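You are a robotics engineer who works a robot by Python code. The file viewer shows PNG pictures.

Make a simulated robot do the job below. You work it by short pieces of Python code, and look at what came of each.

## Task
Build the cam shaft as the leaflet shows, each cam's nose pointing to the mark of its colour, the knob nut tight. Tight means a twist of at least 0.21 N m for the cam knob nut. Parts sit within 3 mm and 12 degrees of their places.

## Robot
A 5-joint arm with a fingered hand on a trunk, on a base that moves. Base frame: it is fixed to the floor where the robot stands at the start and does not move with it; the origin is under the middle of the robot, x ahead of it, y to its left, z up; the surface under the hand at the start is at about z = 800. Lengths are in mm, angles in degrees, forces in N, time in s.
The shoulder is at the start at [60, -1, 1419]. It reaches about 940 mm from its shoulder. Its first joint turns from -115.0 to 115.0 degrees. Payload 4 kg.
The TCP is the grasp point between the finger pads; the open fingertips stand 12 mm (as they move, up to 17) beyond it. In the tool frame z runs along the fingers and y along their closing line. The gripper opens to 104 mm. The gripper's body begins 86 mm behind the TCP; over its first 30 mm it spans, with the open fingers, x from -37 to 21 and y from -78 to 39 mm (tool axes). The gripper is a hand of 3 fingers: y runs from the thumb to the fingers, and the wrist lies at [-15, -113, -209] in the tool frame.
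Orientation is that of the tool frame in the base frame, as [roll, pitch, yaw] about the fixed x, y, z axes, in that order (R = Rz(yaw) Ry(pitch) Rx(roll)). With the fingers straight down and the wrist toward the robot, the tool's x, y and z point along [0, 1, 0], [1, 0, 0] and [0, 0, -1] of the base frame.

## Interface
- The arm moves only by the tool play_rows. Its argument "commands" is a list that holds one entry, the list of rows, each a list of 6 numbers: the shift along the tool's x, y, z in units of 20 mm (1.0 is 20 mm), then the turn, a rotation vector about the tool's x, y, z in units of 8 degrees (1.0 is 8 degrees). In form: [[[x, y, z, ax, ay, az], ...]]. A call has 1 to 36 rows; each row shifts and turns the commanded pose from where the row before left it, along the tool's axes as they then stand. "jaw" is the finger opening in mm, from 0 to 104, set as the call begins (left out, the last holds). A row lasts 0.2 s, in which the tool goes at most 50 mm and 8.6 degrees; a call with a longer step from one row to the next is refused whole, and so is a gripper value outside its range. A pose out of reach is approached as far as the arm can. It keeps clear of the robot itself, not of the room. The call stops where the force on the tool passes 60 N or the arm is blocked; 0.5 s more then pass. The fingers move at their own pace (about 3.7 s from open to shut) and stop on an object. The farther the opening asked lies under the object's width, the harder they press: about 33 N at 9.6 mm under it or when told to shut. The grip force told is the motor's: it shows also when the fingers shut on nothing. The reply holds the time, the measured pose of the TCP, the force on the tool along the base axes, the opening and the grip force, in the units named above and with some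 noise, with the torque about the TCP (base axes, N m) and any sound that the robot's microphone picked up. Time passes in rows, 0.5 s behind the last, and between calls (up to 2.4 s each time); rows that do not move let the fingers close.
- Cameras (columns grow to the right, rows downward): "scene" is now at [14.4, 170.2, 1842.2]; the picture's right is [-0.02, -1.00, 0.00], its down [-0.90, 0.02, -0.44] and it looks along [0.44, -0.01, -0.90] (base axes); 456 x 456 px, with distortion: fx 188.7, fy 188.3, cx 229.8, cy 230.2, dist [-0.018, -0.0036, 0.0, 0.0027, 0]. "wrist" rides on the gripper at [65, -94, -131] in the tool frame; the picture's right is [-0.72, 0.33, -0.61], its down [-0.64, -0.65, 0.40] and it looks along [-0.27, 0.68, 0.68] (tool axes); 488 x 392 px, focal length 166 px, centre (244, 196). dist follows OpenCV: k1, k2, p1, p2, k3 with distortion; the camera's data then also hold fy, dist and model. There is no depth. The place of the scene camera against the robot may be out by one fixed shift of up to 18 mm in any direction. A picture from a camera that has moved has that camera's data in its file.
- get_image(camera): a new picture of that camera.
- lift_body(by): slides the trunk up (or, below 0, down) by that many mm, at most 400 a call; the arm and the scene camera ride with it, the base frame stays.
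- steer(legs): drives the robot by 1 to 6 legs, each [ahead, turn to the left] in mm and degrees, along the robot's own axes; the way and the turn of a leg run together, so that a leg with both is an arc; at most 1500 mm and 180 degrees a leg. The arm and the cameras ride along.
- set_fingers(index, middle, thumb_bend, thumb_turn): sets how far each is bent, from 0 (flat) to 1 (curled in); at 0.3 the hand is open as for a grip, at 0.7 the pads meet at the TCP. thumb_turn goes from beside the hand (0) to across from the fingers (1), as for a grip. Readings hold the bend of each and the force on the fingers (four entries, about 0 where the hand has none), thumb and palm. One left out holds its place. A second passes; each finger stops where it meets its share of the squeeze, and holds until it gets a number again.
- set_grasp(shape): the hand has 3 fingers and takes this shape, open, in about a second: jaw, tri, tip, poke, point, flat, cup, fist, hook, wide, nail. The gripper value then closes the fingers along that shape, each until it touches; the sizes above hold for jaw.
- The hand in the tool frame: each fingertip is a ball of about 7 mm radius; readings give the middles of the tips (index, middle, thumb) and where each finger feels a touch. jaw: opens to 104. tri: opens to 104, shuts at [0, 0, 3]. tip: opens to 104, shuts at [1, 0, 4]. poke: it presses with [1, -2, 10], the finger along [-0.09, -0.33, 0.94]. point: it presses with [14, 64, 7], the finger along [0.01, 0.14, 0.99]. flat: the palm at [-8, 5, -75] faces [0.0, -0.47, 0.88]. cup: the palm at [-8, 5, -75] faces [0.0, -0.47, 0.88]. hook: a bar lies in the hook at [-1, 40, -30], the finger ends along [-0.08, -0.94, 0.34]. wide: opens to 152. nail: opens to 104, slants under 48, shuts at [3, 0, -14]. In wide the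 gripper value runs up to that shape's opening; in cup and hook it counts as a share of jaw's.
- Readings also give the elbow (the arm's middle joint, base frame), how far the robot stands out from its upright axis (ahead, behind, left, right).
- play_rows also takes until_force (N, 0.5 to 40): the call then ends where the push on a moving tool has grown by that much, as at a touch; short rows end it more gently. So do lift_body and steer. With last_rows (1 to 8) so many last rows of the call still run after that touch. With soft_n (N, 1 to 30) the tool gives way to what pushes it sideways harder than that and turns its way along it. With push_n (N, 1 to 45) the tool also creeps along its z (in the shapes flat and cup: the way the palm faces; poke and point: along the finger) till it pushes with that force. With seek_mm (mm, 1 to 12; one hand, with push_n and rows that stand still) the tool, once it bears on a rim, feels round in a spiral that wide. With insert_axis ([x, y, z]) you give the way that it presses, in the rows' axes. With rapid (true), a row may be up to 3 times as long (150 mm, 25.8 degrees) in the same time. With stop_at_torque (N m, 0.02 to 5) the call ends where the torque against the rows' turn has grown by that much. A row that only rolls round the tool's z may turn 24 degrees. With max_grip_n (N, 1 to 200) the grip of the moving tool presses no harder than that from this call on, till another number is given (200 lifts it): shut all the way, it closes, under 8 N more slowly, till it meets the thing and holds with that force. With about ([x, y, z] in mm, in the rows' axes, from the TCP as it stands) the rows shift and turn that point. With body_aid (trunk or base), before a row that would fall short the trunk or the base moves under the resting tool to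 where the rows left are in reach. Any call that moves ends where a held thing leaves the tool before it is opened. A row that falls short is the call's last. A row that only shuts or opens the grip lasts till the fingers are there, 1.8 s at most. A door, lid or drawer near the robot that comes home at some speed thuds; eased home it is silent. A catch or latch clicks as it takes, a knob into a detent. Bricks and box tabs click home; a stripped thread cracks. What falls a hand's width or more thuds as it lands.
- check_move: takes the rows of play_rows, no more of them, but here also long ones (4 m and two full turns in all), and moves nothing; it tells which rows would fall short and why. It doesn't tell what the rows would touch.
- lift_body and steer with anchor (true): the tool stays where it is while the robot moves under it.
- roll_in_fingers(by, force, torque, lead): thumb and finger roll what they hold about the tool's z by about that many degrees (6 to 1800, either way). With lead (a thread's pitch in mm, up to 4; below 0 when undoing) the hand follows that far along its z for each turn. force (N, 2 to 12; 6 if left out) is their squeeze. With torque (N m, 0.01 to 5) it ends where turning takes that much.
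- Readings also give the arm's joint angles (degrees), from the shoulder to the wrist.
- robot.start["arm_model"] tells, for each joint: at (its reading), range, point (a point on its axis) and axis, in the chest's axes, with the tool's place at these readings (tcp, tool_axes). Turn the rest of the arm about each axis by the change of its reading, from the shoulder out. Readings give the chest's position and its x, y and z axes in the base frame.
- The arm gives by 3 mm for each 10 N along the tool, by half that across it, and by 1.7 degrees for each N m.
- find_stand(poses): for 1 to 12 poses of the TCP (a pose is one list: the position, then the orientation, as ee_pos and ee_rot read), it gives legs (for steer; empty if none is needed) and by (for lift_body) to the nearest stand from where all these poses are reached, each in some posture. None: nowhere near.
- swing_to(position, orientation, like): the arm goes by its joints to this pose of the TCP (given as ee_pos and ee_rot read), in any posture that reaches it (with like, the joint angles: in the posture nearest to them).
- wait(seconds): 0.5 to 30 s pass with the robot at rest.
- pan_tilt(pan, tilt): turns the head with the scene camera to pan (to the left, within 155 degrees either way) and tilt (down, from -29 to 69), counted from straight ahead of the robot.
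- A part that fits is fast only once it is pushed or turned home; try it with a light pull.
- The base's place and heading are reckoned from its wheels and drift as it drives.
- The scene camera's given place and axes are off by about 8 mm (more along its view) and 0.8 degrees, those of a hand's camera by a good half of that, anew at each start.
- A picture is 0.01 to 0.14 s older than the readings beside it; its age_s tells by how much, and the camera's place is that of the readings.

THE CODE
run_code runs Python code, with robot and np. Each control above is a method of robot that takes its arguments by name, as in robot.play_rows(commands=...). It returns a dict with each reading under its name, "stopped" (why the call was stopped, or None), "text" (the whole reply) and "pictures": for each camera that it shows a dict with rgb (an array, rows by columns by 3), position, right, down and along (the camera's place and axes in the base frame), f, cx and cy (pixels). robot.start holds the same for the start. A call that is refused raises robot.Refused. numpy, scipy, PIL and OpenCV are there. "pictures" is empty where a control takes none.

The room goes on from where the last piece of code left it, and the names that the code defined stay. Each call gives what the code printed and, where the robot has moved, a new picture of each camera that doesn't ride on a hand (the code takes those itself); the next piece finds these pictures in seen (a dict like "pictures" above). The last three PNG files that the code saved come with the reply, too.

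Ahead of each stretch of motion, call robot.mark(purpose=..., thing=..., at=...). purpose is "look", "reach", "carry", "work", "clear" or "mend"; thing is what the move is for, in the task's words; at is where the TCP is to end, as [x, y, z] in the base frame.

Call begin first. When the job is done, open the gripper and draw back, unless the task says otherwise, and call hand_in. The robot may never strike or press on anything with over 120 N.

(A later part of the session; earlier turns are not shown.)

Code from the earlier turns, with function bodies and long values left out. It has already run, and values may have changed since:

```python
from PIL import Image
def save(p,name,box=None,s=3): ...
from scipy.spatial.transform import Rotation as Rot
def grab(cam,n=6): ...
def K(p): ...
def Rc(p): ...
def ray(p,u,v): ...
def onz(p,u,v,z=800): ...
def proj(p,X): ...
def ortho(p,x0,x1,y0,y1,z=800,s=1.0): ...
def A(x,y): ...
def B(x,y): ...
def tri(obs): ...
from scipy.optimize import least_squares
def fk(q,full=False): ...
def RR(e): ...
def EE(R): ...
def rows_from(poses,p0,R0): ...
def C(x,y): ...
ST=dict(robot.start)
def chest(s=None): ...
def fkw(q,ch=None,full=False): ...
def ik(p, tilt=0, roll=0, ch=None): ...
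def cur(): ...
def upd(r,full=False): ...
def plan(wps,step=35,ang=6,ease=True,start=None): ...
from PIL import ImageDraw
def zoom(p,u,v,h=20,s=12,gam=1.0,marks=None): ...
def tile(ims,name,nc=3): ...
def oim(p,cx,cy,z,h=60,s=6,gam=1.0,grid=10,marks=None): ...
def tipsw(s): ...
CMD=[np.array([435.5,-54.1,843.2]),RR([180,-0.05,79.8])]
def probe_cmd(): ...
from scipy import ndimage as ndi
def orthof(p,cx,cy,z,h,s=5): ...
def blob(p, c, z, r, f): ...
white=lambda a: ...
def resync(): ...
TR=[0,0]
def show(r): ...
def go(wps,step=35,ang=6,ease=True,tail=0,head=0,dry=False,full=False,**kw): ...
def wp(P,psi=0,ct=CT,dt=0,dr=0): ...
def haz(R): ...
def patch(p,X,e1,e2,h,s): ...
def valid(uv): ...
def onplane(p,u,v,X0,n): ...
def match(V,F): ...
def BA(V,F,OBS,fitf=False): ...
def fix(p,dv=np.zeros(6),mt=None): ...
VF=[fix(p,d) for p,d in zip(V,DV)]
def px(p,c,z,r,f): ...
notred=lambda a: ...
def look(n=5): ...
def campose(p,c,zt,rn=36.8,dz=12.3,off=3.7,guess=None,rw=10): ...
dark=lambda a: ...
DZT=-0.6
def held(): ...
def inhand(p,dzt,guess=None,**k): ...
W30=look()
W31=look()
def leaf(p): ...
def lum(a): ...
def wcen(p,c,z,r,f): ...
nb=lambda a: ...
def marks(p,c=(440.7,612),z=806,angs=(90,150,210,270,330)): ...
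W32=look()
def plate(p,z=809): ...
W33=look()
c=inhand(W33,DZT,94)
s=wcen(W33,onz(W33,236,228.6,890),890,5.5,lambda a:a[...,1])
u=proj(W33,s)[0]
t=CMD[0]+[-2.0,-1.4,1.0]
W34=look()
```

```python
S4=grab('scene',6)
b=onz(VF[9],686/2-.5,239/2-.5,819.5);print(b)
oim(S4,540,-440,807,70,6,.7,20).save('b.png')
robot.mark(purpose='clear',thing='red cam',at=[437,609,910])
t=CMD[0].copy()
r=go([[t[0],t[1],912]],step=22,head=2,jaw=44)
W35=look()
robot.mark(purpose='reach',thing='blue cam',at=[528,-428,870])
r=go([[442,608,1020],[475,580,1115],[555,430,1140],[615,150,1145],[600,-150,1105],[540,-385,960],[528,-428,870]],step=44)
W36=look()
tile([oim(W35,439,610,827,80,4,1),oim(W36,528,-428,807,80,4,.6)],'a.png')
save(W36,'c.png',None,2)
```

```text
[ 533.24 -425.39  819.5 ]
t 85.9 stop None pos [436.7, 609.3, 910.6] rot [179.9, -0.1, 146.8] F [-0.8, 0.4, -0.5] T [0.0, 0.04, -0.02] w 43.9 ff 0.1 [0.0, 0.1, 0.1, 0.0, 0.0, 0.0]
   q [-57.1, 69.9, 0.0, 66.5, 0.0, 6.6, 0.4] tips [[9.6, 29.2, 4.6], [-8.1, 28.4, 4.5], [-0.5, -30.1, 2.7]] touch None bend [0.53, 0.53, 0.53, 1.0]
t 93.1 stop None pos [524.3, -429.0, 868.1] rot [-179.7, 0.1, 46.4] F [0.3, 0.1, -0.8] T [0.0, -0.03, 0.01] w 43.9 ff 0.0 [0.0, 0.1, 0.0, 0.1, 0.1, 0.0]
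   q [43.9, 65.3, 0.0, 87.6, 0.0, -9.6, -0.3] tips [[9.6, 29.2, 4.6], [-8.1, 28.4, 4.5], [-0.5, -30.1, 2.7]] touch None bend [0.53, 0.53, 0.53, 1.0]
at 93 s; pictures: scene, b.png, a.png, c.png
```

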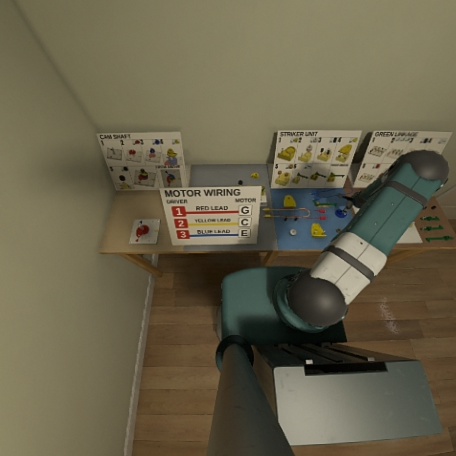

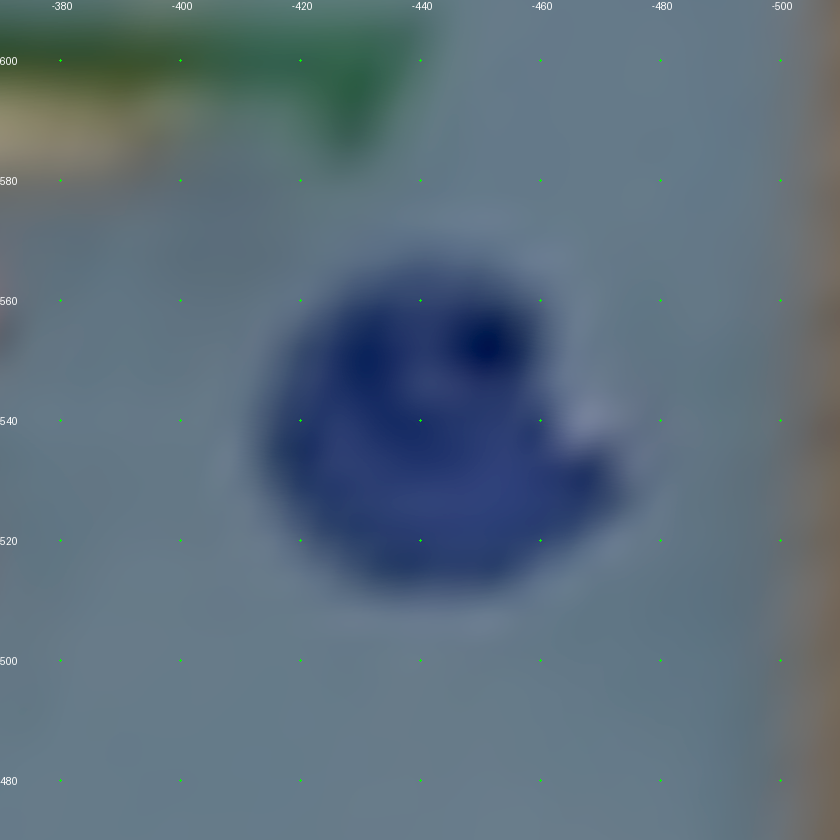

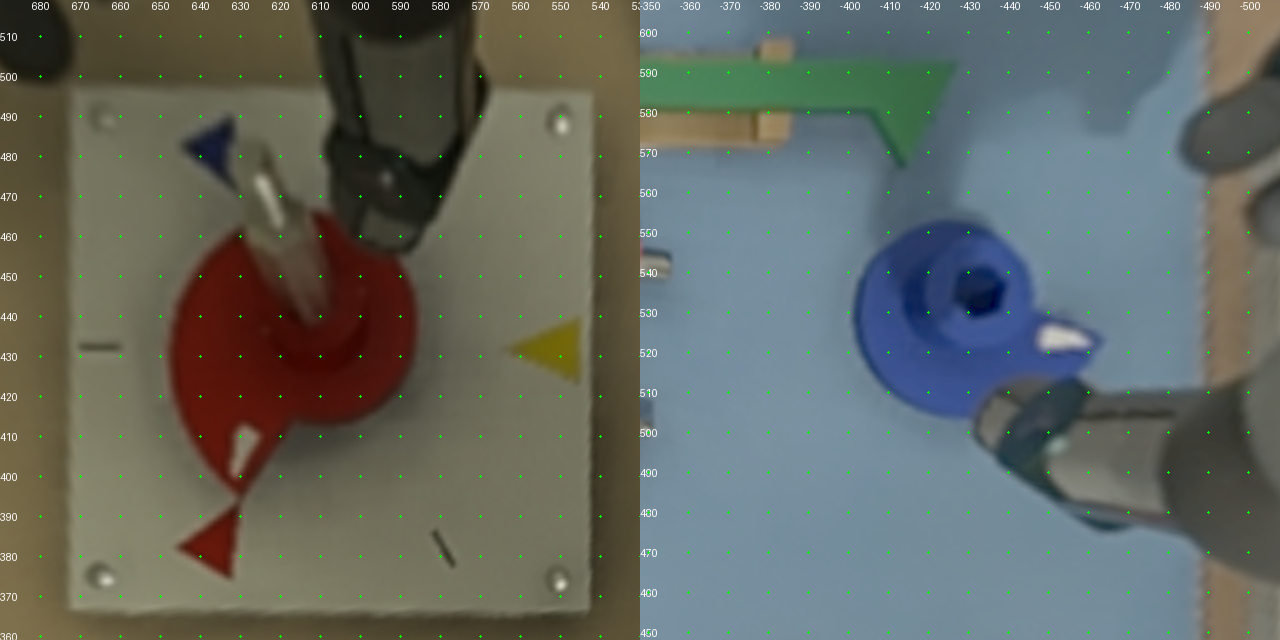

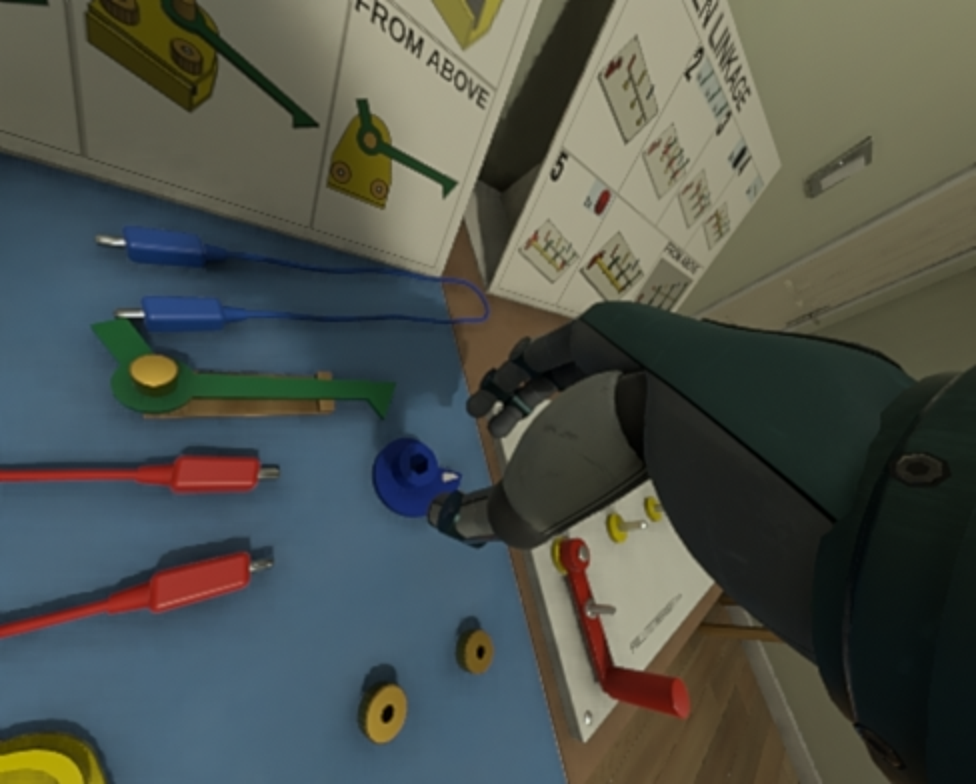

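```python
import ast
def _tips(v):
    t=robot.check_move(commands=[[[float(x) for x in list(np.array(v)/20)+[0,0,0]]]])['text']
    return np.array(ast.literal_eval(t.split('(base frame): ')[1].split('\n')[0])).mean(0)
def resync():
    M=np.array([(_tips(e*1500)-_tips(-e*1500))/3000 for e in np.eye(3)[:2]]);M=np.vstack([M,np.cross(M[0],M[1])]).T
    R=Rot.from_matrix(M).as_matrix();p=probe_cmd()
    CMD[:]=[p,R];return p,EE(R)
print(CMD[0],EE(CMD[1]));print(resync())
dark=lambda a:-np.log(np.clip(a.sum(-1),0,None)+6)
c=campose(W36,(531,-427),819.5,rn=27,guess=-102,rw=8);print(c)
tile([oim(W36,528,-432,807,40,8,.6),oim(W36,528,-432,819.5,40,8,.6)],'a.png')
for psi in (-20,20):
    w=wp([531,-427,816],psi);q,R,e=ik(w[:3],w[3],w[4]);print(psi,haz(R),'cam',w[:3]+R@[65,-94,-131],'wrist',w[:3]+R@[-15,-113,-209])
print('crank top',onz(W36,680/2,697/2,860))
```

```text
[ 528. -428.  870.] [179.99  -0.    46.28]
(array([ 526.55, -428.6 ,  870.52]), array([-179.96,    0.06,   46.22]))
{'c': [532.9, -425.3, 819.5], 'af': 10.9, 'hex': 15.6, 'tool': [8.9, 3.9, 48.8], 'haz': -43.6, 'pinch': [523.5, -428.5, 865.4], 'nose': -105.1, 'rn': 29.3, 'an': 50.0}
-20 -64.85133617452468 cam [ 515.06 -333.12  962.64] wrist [ 417.99 -357.72 1015.71]
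20 -21.85407190299495 cam [ 482.65 -301.01  927.17] wrist [ 444.35 -345.53 1024.1 ]
crank top [ 361.93 -546.24  860.  ]
at 93 s; pictures: scene, a.png
```

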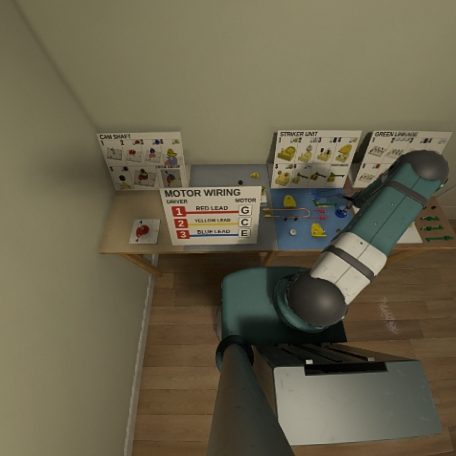

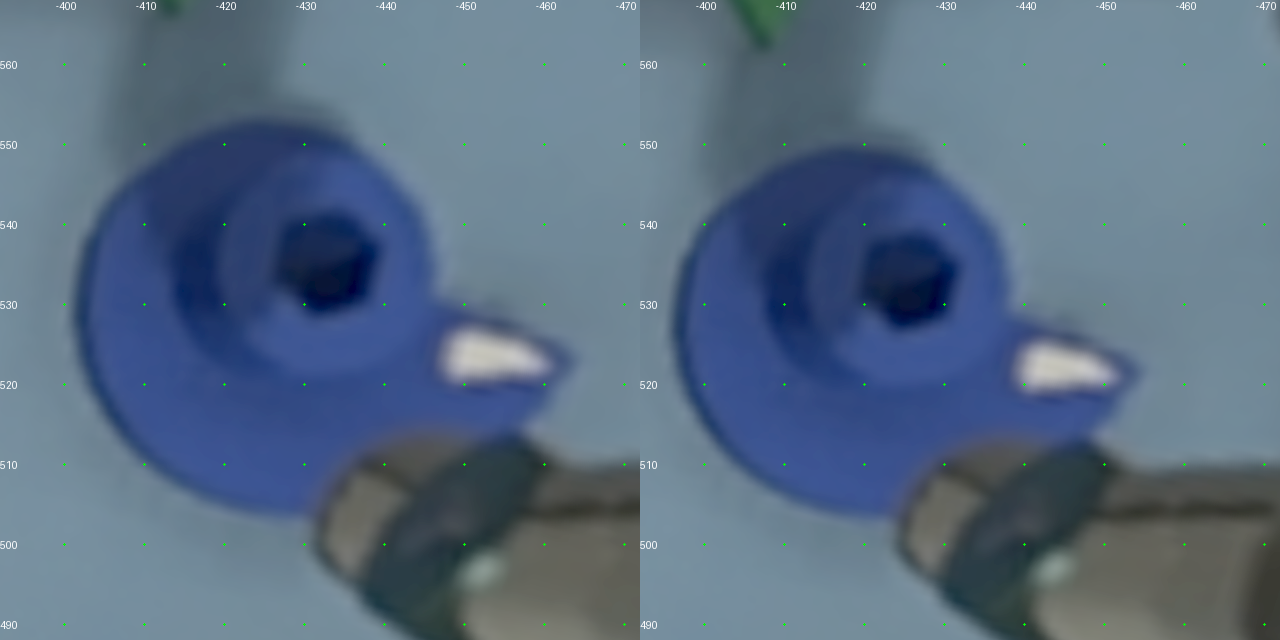

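```python
CT_TIP=np.array([0.3,-1.5,3.0]);CT_TRI=np.array([-0.3,0.5,3.0])
CT=CT_TIP
_wp=wp
def wp(P,psi=0,**k): return _wp(P,psi,ct=CT,**k)
BL=dict(rn=29.3,rw=8)
P=np.array([533,-425.3,817.0])
robot.mark(purpose='reach',thing='blue cam',at=list(map(float,wp(P,-27)[:3])))
upd(robot.set_grasp(shape='tip'))
r=go([wp(P+[-3,0,38],-12),wp(P+[0,0,22],-24),wp(P+[0,0,10],-27),wp(P,-27)],step=7,ang=6,jaw=40,max_grip_n=6)
W37=look();c=campose(W37,P,819.5,guess=-105,**BL);print(c)
oim(W37,*P[:2],807,55,6,.6).save('a.png')
```

```text
t 94.0 stop None pos [524.1, -428.9, 868.6] rot [-179.8, 0.1, 46.4] F [0.5, -0.1, -0.3] T [0.02, 0.03, 0.01] w 97.5 ff 0.2 [0.0, 0.1, 0.0, 0.0, 0.1, 0.0]
   q [44.0, 65.2, 0.0, 87.7, 0.0, -9.7, -0.4] tips [[0.0, 58.5, 2.7], [-8.6, -4.0, -44.4], [0.1, -59.1, 2.1]] touch None bend [0.3, 0.91, 0.35, 0.98]
t 96.7 stop None pos [531.5, -427.4, 819.3] rot [179.8, -22.6, 18.1] F [-0.3, 0.7, 0.2] T [0.02, 0.04, -0.02] w 39.6 ff 0.0 [0.1, 0.0, 0.0, 0.0, 0.1, 0.0]
   q [45.0, 73.8, 0.0, 86.6, 0.0, -22.9, 34.5] tips [[1.3, 27.4, 4.0], [-8.8, -3.8, -47.3], [-1.0, -28.2, 3.4]] touch None bend [0.54, 0.93, 0.54, 1.0]
{'c': [534.3, -426.4, 819.5], 'af': 11.2, 'hex': 18.3, 'tool': [1.8, 0.1, 1.9], 'haz': -71.9, 'pinch': [533.0, -425.2, 817.9], 'nose': -106.2, 'rn': 28.6, 'an': 44.3}
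at 97 s; pictures: scene, a.png
```

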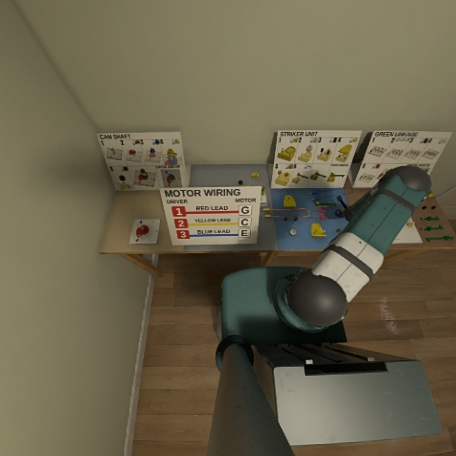

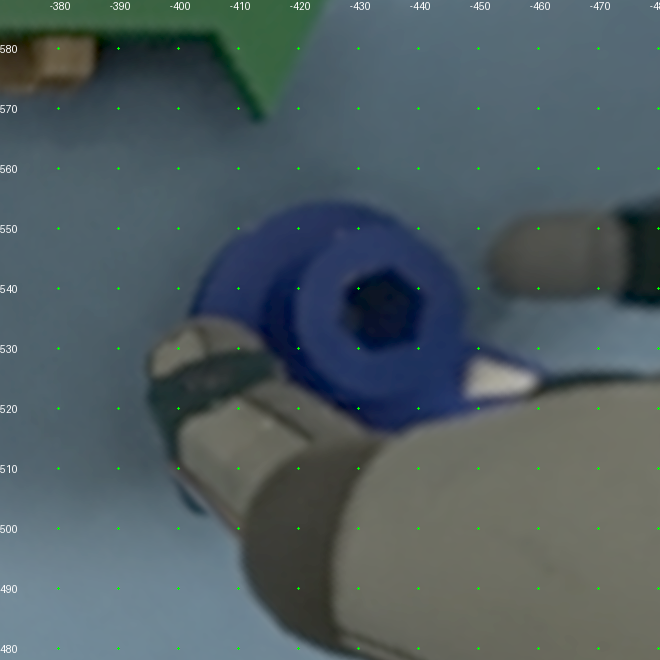

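```python
P=np.array([534.2,-426.3,815.2])
robot.mark(purpose='work',thing='blue cam',at=list(map(float,wp(P+[-6,0,0],16)[:3])))
r=go([wp(P,-27)],ease=False,tail=8,jaw=0,max_grip_n=6)
W38=look();print(campose(W38,P,819.5,guess=-107,**BL))
ims=[oim(W38,*P[:2],807,55,6,.6)]
if held():
    r=go([wp(P+[-1.5*(k+1),0,0],a) for k,a in enumerate((-17,-6,5,16))],ang=7)
    P=P+[-6,0,0]
    W39=look();print(campose(W39,P,819.5,guess=-72,**BL))
    ims+=[oim(W39,*P[:2],807,55,6,.6)]
tile(ims,'a.png')
```

```text
t 98.8 stop None pos [533.7, -427.9, 816.8] rot [180.0, -22.5, 18.2] F [-0.5, 1.0, 0.4] T [0.01, 0.03, 0.03] w 24.6 ff 5.1 [4.1, 0.1, 0.1, 0.1, 4.2, 0.0]
   q [44.9, 74.2, 0.0, 85.9, 0.0, -22.7, 34.6] tips [[0.1, 17.2, 3.8], [-9.1, -3.3, -56.5], [0.3, -23.3, 4.0]] touch [[-4.7, 19.7, 10.5], None, [-5.7, -23.8, 11.6]] bend [0.61, 0.99, 0.6, 1.0]
   >> mean force: [0.11, 0.12, 0.47]
{'c': [531.3, -427.2, 819.5], 'af': 11.3, 'hex': 15.4, 'tool': [-0.6, -1.7, -2.4], 'haz': -71.8, 'pinch': [534.2, -426.5, 814.9], 'nose': -105.1, 'rn': 28.4, 'an': 38.0}
t 101.2 stop stopped in row 10: the held thing left the tool; the commanded pose is now the measured one pos [530.2, -427.0, 818.9] rot [-179.8, 10.2, 60.8] F [-0.6, 1.0, 2.7] T [0.04, 0.04, -0.02] w 15.1 ff 2.2 [1.2, 0.0, 0.0, 0.0, 3.2, 0.0]
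   q [42.6, 73.1, 0.0, 81.9, 0.0, -13.0, -16.8] tips [[0.8, 14.7, 4.7], [-7.9, -4.1, -47.3], [-0.7, -17.6, 3.7]] touch [[0.2, 12.0, 7.9], None, [0.9, -17.6, 11.0]] bend [0.64, 0.93, 0.64, 1.0]
   >> stopped in row 10: the held thing left the tool; the commanded pose is now the measured one
{'c': [528.6, -416.0, 819.5], 'af': 10.8, 'hex': 48.6, 'tool': [8.3, -6.8, -2.5], 'haz': -29.2, 'pinch': [528.9, -426.3, 815.5], 'nose': -56.4, 'rn': 33.5, 'an': 94.5}
at 101 s; pictures: scene, a.png
```

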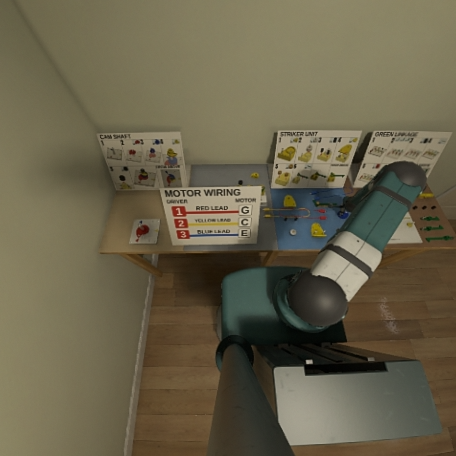

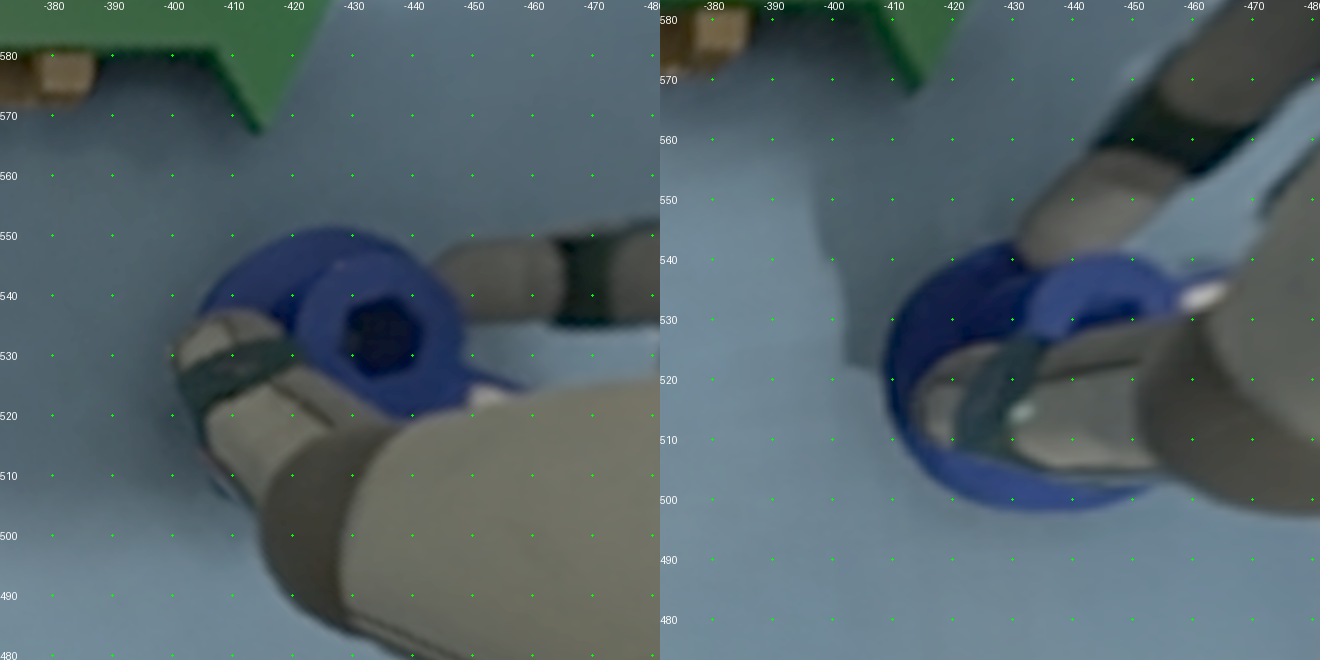

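```python
TR[:]=cur()[3:]
P0=CMD[0]+CMD[1]@CT
P=np.array([524,-434,816.])
robot.mark(purpose='reach',thing='blue cam',at=[524,-434,819])
r=go([wp(P0+[0,0,1.5],13),wp(P0+[0,0,12],8),wp(P+[0,0,21],0)],step=6,ang=8,head=1,jaw=46)
upd(robot.set_grasp(shape='tri'))
CT=CT_TRI
W40=look();c=campose(W40,P,819.5,guess=-68,**BL);print(c)
oim(W40,*P[:2],807,60,6,.6).save('a.png')
```

```text
t 103.9 stop None pos [525.8, -435.2, 839.4] rot [-179.8, 0.1, 45.8] F [0.0, 0.1, -0.9] T [-0.04, 0.0, -0.01] w 44.7 ff 0.1 [0.1, 0.1, 0.0, 0.0, 0.1, 0.0]
   q [44.4, 70.1, 0.0, 83.4, 0.0, -10.4, -0.2] tips [[-0.3, 29.7, 3.9], [-7.4, -3.0, -46.5], [0.3, -31.5, 2.3]] touch None bend [0.52, 0.93, 0.53, 1.0]
t 104.8 stop None pos [525.7, -435.2, 839.3] rot [-179.9, 0.2, 45.8] F [-0.1, -0.8, -0.6] T [-0.02, 0.0, -0.03] w 92.3 ff 0.0 [0.1, 0.1, 0.1, 0.0, 0.0, 0.1]
   q [44.4, 70.2, 0.0, 83.4, 0.0, -10.4, -0.3] tips [[9.3, 58.7, 2.9], [-8.9, 51.7, 3.7], [0.3, -58.9, 2.3]] touch None bend [0.32, 0.36, 0.34, 0.98]
{'c': [522.1, -438.7, 819.5], 'af': 10.8, 'hex': 59.3, 'tool': [-3.6, 0.1, 20.1], 'haz': -44.2, 'pinch': [524.8, -436.6, 836.6], 'nose': -63.7, 'rn': 29.0, 'an': 55.2}
at 108 s; pictures: scene, a.png
```

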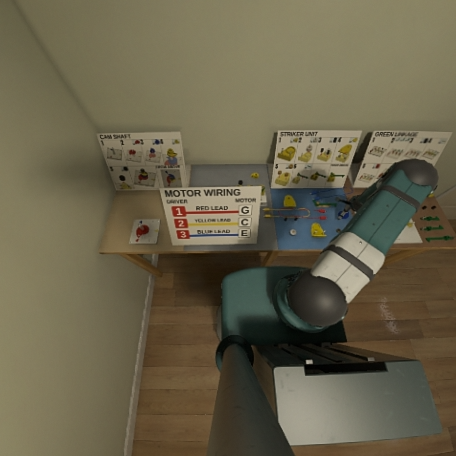

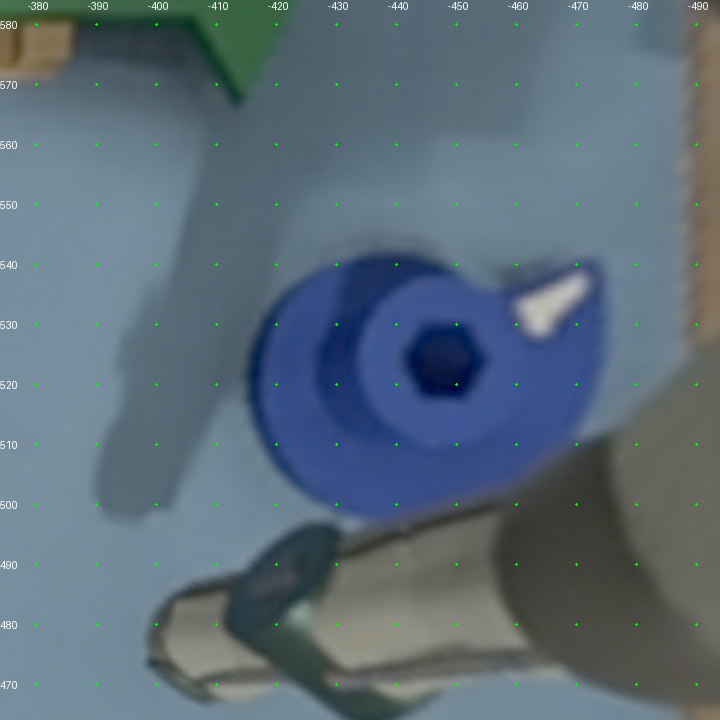

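```python
BL=dict(rn=29.2,rw=8,off=5.8)
P=np.array([522.1,-438.7,816.5])
r=go([wp(P+[0,0,16],6),wp(P+[0,0,10],12),wp(P,12)],step=4,ang=5,jaw=42,max_grip_n=8)
W41=look();c=campose(W41,P,819.5,guess=-61,**BL);print(c)
oim(W41,*P[:2],807,60,6,.6).save('a.png')
```

```text
t 112.2 stop None pos [519.9, -437.2, 819.0] rot [-179.9, 9.1, 58.0] F [0.5, -0.3, -0.3] T [0.04, 0.0, 0.01] w 41.4 ff 0.1 [0.1, 0.0, 0.1, 0.1, 0.0, 0.1]
   q [43.9, 72.9, 0.0, 82.0, 0.0, -12.7, -14.9] tips [[9.3, 27.5, 4.5], [-8.9, 27.9, 3.7], [0.0, -28.7, 3.5]] touch None bend [0.54, 0.54, 0.55, 1.0]
{'c': [521.4, -437.1, 819.5], 'af': 10.8, 'hex': 57.4, 'tool': [1.0, 0.5, -1.1], 'haz': -32.1, 'pinch': [520.3, -438.7, 815.7], 'nose': -61.5, 'rn': 29.9, 'an': 39.0}
at 112 s; pictures: scene, a.png
```

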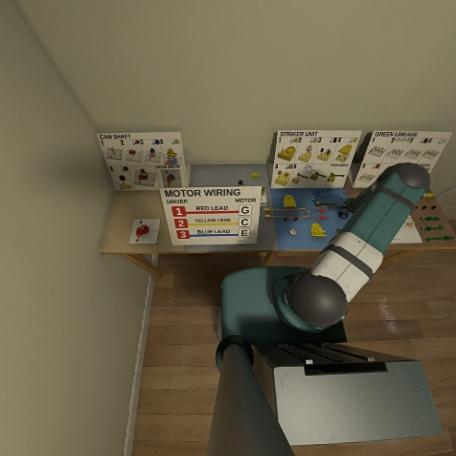

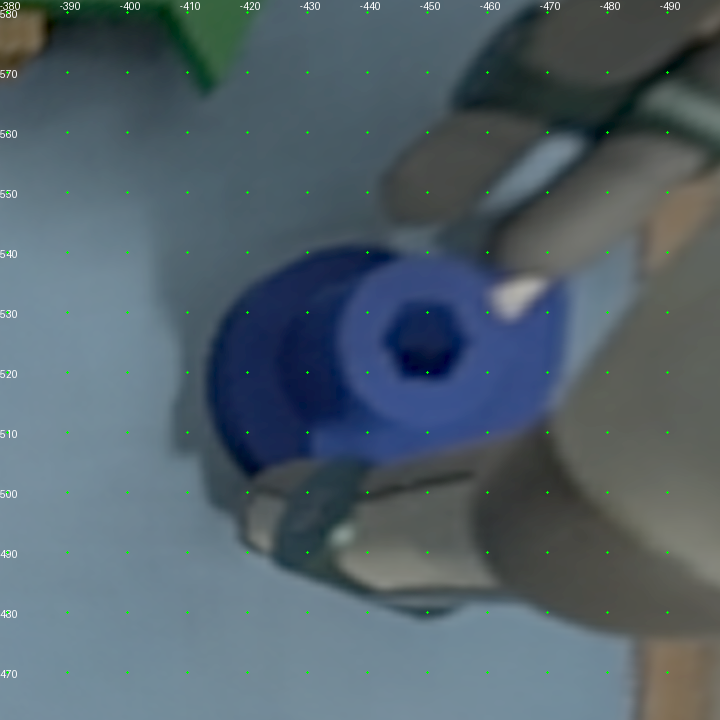

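```python
P=P+[1.0,1.4,1.9]
r=go([wp(P,12)],ease=False,tail=6,jaw=0,max_grip_n=8)
W42=look();print(campose(W42,P,819.5))
ims=[oim(W42,*P[:2],807,50,6,.6)]
def onhub(): 
    return held() and all(t is not None and t[2]-f[2]<4.5 for t,f in zip(ST['touch'],ST['fingertips']))
if onhub():
    robot.mark(purpose='work',thing='blue cam',at=[522,-438,819])
    r=go([wp(P-[0,0,1],6),wp(P-[0,0,1.8],0)],ang=5)
    W43=look();print(campose(W43,P,819.5))
    ims+=[oim(W43,*P[:2],807,50,6,.6)]
tile(ims,'a.png')
```

```text
t 113.8 stop None pos [521.4, -435.7, 821.0] rot [-179.9, 9.0, 58.0] F [0.1, -0.2, 0.4] T [-0.02, -0.01, 0.01] w 18.2 ff 7.8 [3.0, 4.1, 0.0, 0.1, 6.3, 0.0]
   q [43.8, 72.6, 0.0, 82.2, 0.0, -12.7, -14.8] tips [[8.7, 13.0, 3.7], [-9.1, 17.4, 3.3], [1.1, -17.1, 3.1]] touch [[5.8, 9.0, 4.1], [-7.2, 11.4, 4.2], [-2.6, -12.3, 3.2]] bend [0.65, 0.63, 0.63, 1.0]
   >> mean force: [0.03, 0.19, 0.38]
{'c': [518.4, -436.8, 819.5], 'af': 12.4, 'hex': 51.8, 'tool': [-1.6, -2.0, 2.6], 'haz': -32.0, 'pinch': [521.2, -437.1, 818.9]}
t 115.3 stop None pos [523.3, -437.4, 820.7] rot [-179.8, -0.1, 45.2] F [0.0, 1.0, 1.0] T [0.0, 0.01, 0.02] w 17.4 ff 8.4 [2.8, 4.9, 0.0, 0.1, 6.8, 0.1]
   q [44.7, 72.9, 0.0, 81.5, 0.0, -11.2, 0.1] tips [[8.7, 13.0, 3.7], [-8.7, 16.2, 3.5], [-0.3, -17.3, 2.8]] touch [[4.9, 9.1, 4.5], [-6.5, 11.4, 3.6], [-1.0, -12.6, 3.1]] bend [0.65, 0.63, 0.63, 1.0]
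{'c': [521.0, -438.5, 819.5], 'af': 10.2, 'hex': 57.6, 'tool': [-1.8, -0.8, 1.1], 'haz': -44.7, 'pinch': [522.9, -438.3, 817.6]}
at 115 s; pictures: scene, a.png
```

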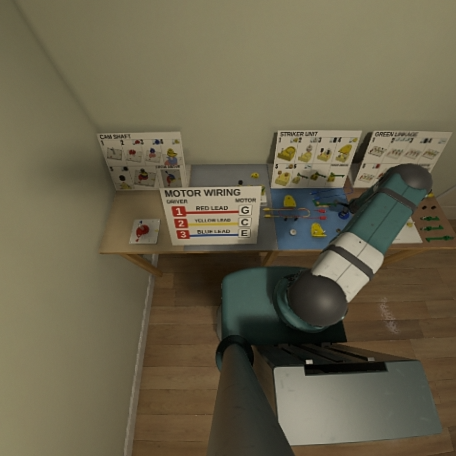

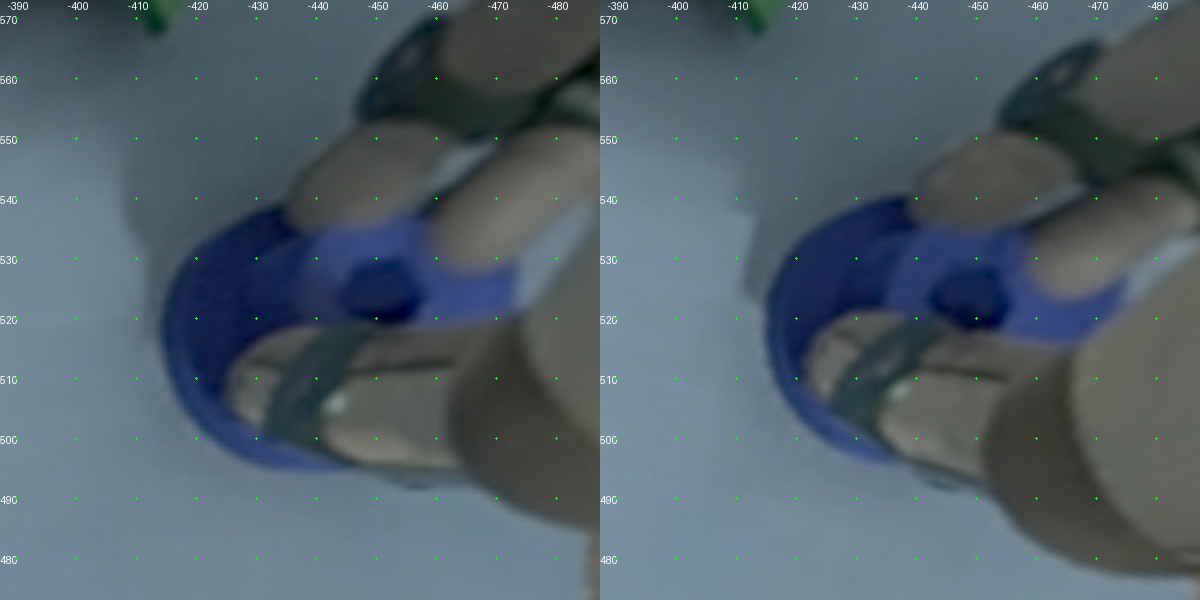

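```python
W43=look(16)
def oim2(p,cx,cy,z,h,s,lo=None,hi=None,marks=None,gam=.7):
    a,X,Y=orthof(p,cx,cy,z,h,s);lo=np.percentile(a,.5) if lo is None else lo;hi=np.percentile(a,99) if hi is None else hi
    im=Image.fromarray((np.clip((a-lo)/(hi-lo),0,1)**gam*255).astype(np.uint8));d=ImageDraw.Draw(im)
    for x in np.arange(np.ceil((cx-h)/5)*5,cx+h,5): d.text((0,(cx+h-x)*s-5),'-'+str(int(x)),fill='yellow')
    for y in np.arange(np.ceil((cy-h)/5)*5,cy+h,5): d.text(((cy+h-y)*s-1,0),'|'+str(int(y)),fill='yellow')
    if marks is not None:
        for m in marks:
            X,Y=(cy+h-m[1])*s,(cx+h-m[0])*s; d.ellipse([X-1.5,Y-1.5,X+1.5,Y+1.5],fill=(0,255,0))
    return im
def hexpts(c,ang,af=11.2,n=1):
    a=np.radians(ang+30+60*np.arange(7));v=np.c_[np.cos(a),np.sin(a)]*af/np.sqrt(3)+c[:2]
    return np.array([v[i]+(v[i+1]-v[i])*t for i in range(6) for t in np.arange(n)/n])
tile([oim2(W43,521,-438.5,819.5,18,17,marks=hexpts([520.8,-438.7],-72)),oim2(W40,522.1,-438.7,819.5,18,17,marks=hexpts([522.1,-438.7],-61))],'a.png')
zoom(W43,238,230,26,18,.6).save('b.png')
```

```text
at 115 s; pictures: a.png, b.png
```

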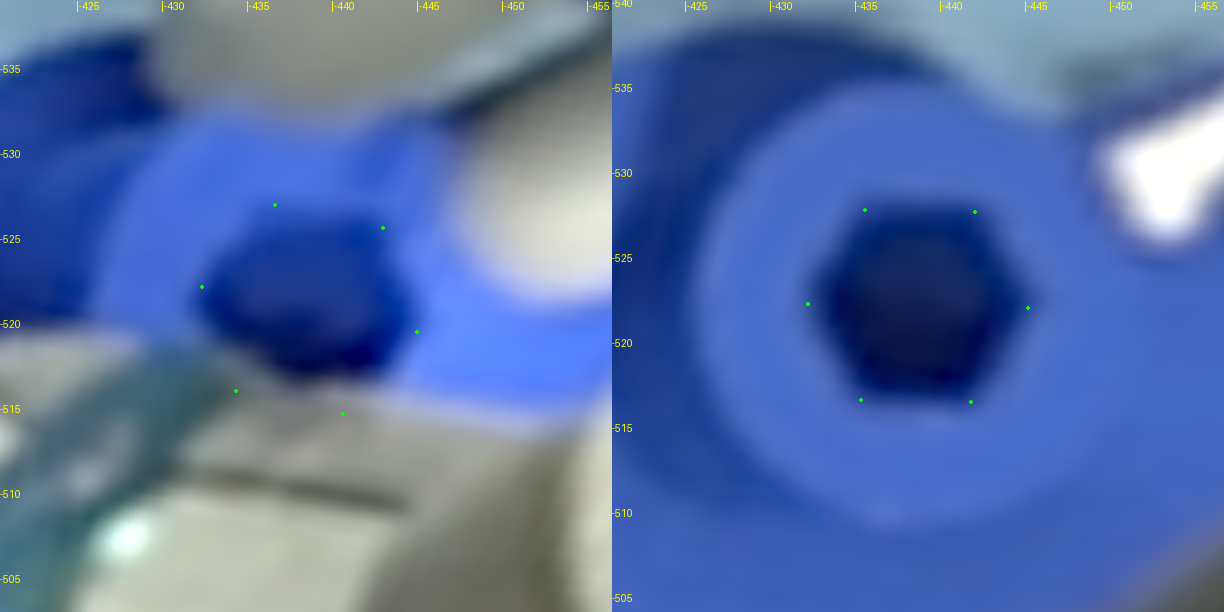

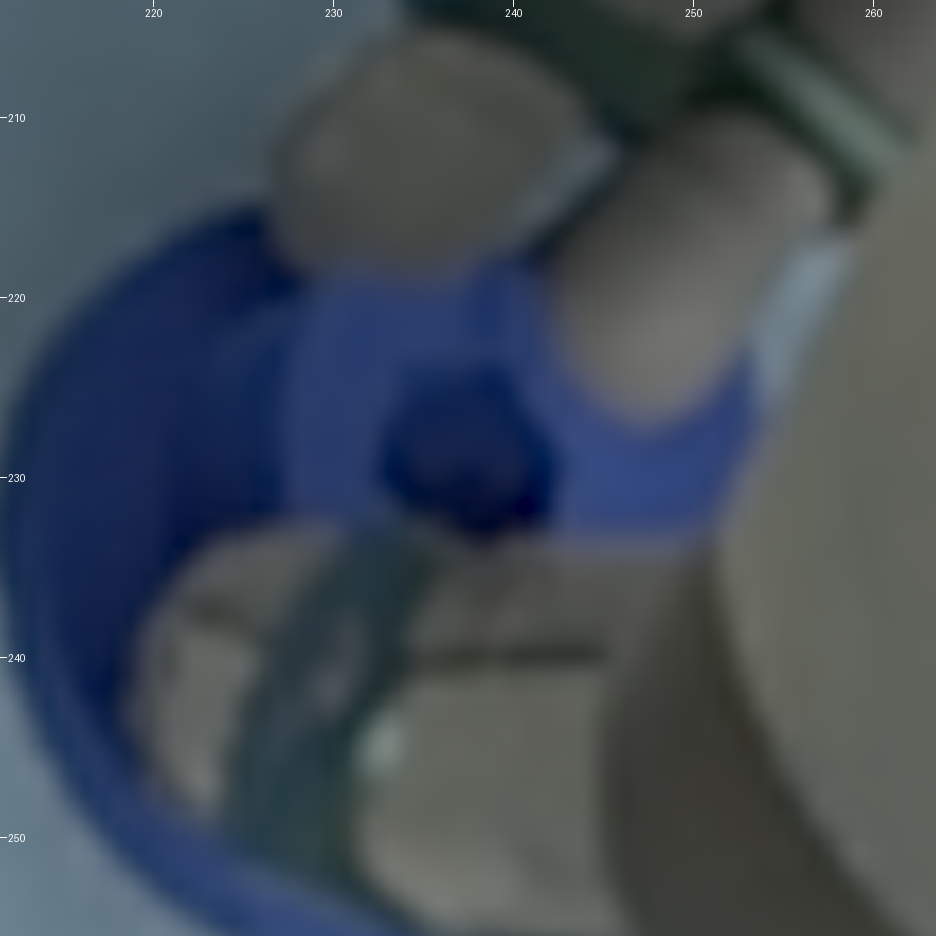

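```python
def hexfit(p,c,z,ang0,sector=None,f=lambda a:np.log(a.sum(-1)+6),af0=11.1,verbose=False):
    c=np.array(c[:2],float);ang=ang0;af=af0
    for it in range(2):
        a,X,Y=orthof(p,c[0],c[1],z,11,10);g=f(np.clip(a,0,None))
        th=np.radians(np.arange(*(sector or (0,360)),4.));rs=np.arange(4.2,8.2,.05);pts=[]
        for t in th:
            v=ndi.map_coordinates(g,[(11-rs*np.cos(t))*10,(11-rs*np.sin(t))*10],order=1)
            dv=ndi.gaussian_filter1d(v,6,order=1,mode='nearest');k=dv.argmax()
            pts.append(c+rs[k]*np.array([np.cos(t),np.sin(t)]))
        pts=np.array(pts)
        def res(x):
            n=np.radians(x[2]+60*np.arange(6));d=(pts-x[:2])@np.array([np.cos(n),np.sin(n)])
            return np.r_[np.log(np.exp(d/.35).sum(1))*.35-x[3]/2,(x[3]-af0)*.3]
        s=min((least_squares(res,[*c,a0,af],loss='soft_l1',f_scale=.15) for a0 in (ang-15,ang,ang+15)),key=lambda s:s.cost)
        c,ang,af=s.x[:2],(s.x[2]-ang0+30)%60-30+ang0,s.x[3]
    out=dict(c=c.round(2),ang=round(ang,1),af=round(af,2),rms=round(s.fun.std(),2),rel=round(ang-haz(p['Rt']),1),tool=(p['Rt'].T@(np.r_[c,z]-p['tcp'])).round(1))
    return (out,pts) if verbose else out
lin=lambda a:a.sum(-1)
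ims=[]
for W,c,sec in ((W40,(522.1,-438.7),None),(W40,(522.1,-438.7),(-125,95)),(W41,(521.4,-437.1),None),(W42,(518.4,-437.5),(-115,100)),(W43,(520.7,-438.6),(-125,95))):
    o,pts=hexfit(W,c,819.5,-65,sec,lin,verbose=True);print(o,hexfit(W,c,819.5,-65,sec)['ang'])
    ims.append(oim2(W,*c,819.5,15,14,marks=pts))
tile(ims[2:],'a.png')
S5=grab('scene',10)
u,v=proj(S5,[535,-452,807])[0]
tile([zoom(S5,u,v,15,16,.7),oim(S5,535,-452,807,60,4,.7,20)],'b.png')
```

```text
{'c': array([ 522.3 , -438.73]), 'ang': np.float64(-61.6), 'af': np.float64(11.76), 'rms': np.float64(0.13), 'rel': np.float64(-17.5), 'tool': array([-3.5,  0.2, 20.1])} -63.9
{'c': array([ 522.4 , -438.71]), 'ang': np.float64(-62.9), 'af': np.float64(11.64), 'rms': np.float64(0.12), 'rel': np.float64(-18.8), 'tool': array([-3.4,  0.3, 20.1])} -63.7
{'c': array([ 521.65, -437.12]), 'ang': np.float64(-63.1), 'af': np.float64(11.8), 'rms': np.float64(0.13), 'rel': np.float64(-31.0), 'tool': array([ 1.1,  0.8, -1.1])} -61.1
{'c': array([ 519.96, -438.48]), 'ang': np.float64(-55.9), 'af': np.float64(12.13), 'rms': np.float64(0.21), 'rel': np.float64(-23.9), 'tool': array([-2.2,  0.2,  2.7])} -55.7
{'c': array([ 520.71, -438.57]), 'ang': np.float64(-66.9), 'af': np.float64(11.93), 'rms': np.float64(0.17), 'rel': np.float64(-22.2), 'tool': array([-2. , -0.9,  1.1])} -67.6
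at 115 s; pictures: a.png, b.png
```

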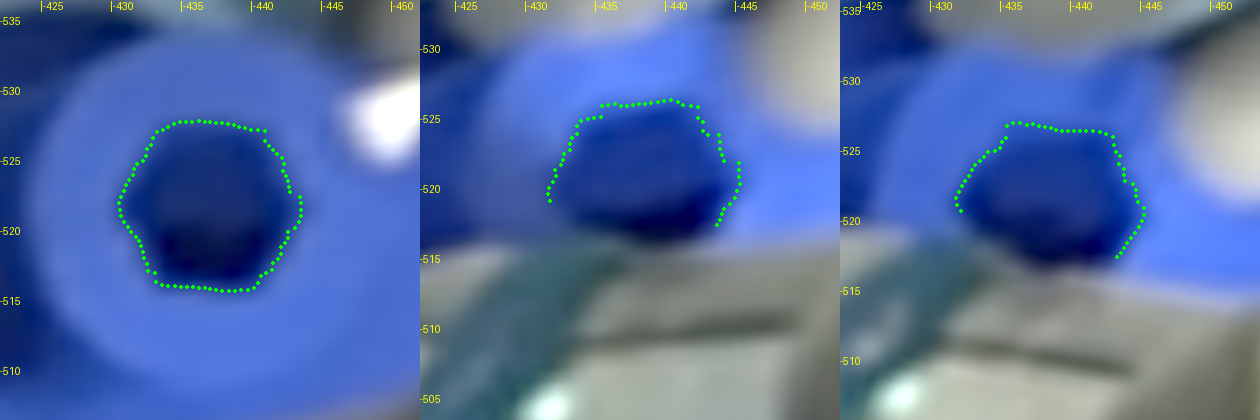

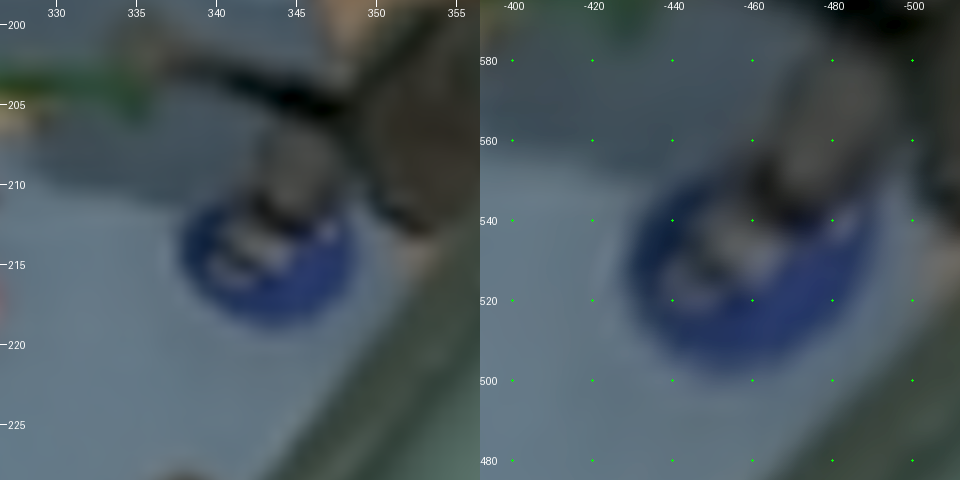

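```python
PSI=-5.5
r=go([wp(P-[0,0,3.0],PSI)],ang=3,ease=False,tail=2)
W44=look(16)
o,pts=hexfit(W44,(521,-438.5),819.5,-70,(-128,88),lin,verbose=True);print(o,W44['tcp'])
print('arm az at shaft',haz(ik(*(lambda w:(w[:3],w[3],w[4]))(wp([438.3,609.5,880],PSI)))[1]))
tile([oim2(W44,521,-438.5,819.5,15,14,marks=pts),zoom(W42,235,235,30,7,.6),zoom(W44,235,235,30,7,.6)],'a.png')
```

```text
t 116.4 stop None pos [522.3, -438.0, 819.5] rot [-179.9, -4.0, 39.5] F [-0.2, -0.4, 3.5] T [-0.03, 0.02, 0.0] w 17.4 ff 8.0 [3.0, 5.6, 0.0, 0.1, 6.8, 0.1]
   q [45.1, 73.1, 0.0, 81.7, 0.0, -11.9, 6.7] tips [[8.9, 11.6, 4.6], [-8.7, 15.3, 2.8], [1.6, -17.3, 3.2]] touch [[4.5, 9.5, 4.2], [-7.1, 12.2, 4.0], [-1.5, -12.4, 2.3]] bend [0.66, 0.63, 0.62, 1.0]
   >> mean force: [0.43, 0.04, 2.37]
{'c': array([ 520.92, -438.85]), 'ang': np.float64(-71.1), 'af': np.float64(12.14), 'rms': np.float64(0.18), 'rel': np.float64(-20.7), 'tool': array([-2.2, -0.7,  0.5])} [ 523.02 -438.06  820.19]
arm az at shaft 51.20613546591553
at 116 s; pictures: scene, a.png
```

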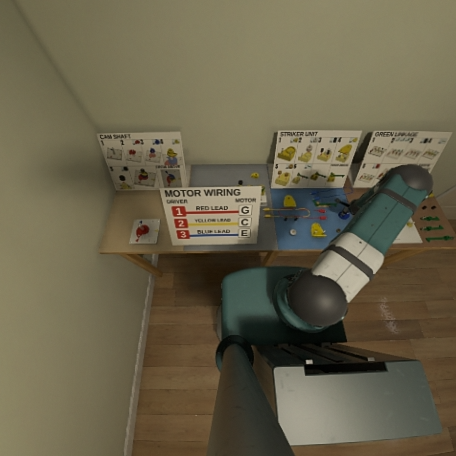

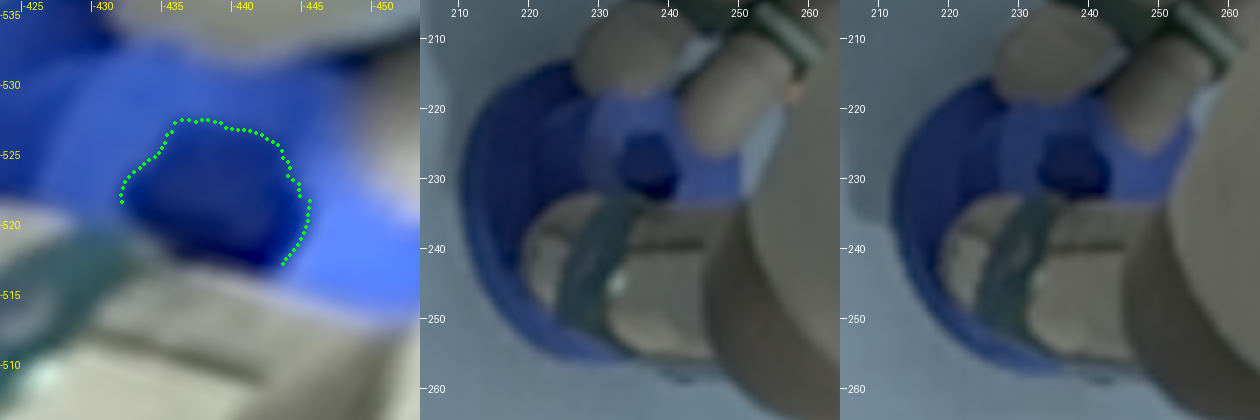

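```python
robot.mark(purpose='carry',thing='blue cam',at=[437,611,857])
CT=np.array([-2.2,-0.7,0.5])   # bore's top centre in the tool frame
r=go([wp(p,PSI) for p in ([521,-438,850],[540,-385,985],[600,-150,1128],[615,150,1150],[555,430,1145],[470,585,1110],[440,609,1010],[438.3,609.5,940])],step=44)
W45=look(12)
def bore(W,ang,sec):
    X=W['tcp']+W['Rt']@CT;h=haz(W['Rt'])
    return hexfit(W,X,X[2],h+ang,(h+sec[0],h+sec[1]),lin,verbose=True)+(X,)
o,pts,X=bore(W45,-21,(-78,138));print(o,X)
def shaft(W):
    m=marks(W,(438.3,609.7),814.5,(90,210,330));return m,m.mean(0)
print(shaft(W45))
tile([oim2(W45,*X,15,14,marks=pts),zoom(W44,235,235,30,7,.6),zoom(W45,235,235,30,7,.6)],'a.png')
oim(W45,439,610,814.5,80,4,1).save('b.png')
```

```text
t 124.0 stop None pos [436.4, 611.5, 941.6] rot [-180.0, -4.3, 141.2] F [0.8, -0.8, -0.3] T [0.0, 0.0, 0.02] w 15.7 ff 8.1 [2.4, 4.7, 0.0, 0.0, 6.7, 0.1]
   q [-56.9, 66.2, 0.0, 68.5, 0.0, 8.1, 7.1] tips [[7.9, 11.8, 3.8], [-10.1, 16.1, 3.7], [-0.1, -17.2, 3.6]] touch [[4.8, 8.9, 3.6], [-8.3, 11.6, 3.4], [-1.4, -12.1, 2.6]] bend [0.66, 0.63, 0.63, 1.0]
{'c': array([438.46, 611.04]), 'ang': np.float64(32.2), 'af': np.float64(11.41), 'rms': np.float64(0.14), 'rel': np.float64(-19.1), 'tool': array([-2.6, -0.8,  0.5])} [438.27 611.37 941.63]
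(array([[438.93, 670.94, 814.5 ],
       [385.24, 580.33, 814.5 ],
       [490.39, 580.07, 814.5 ]]), array([438.19, 610.45, 814.5 ]))
at 124 s; pictures: scene, a.png, b.png
```

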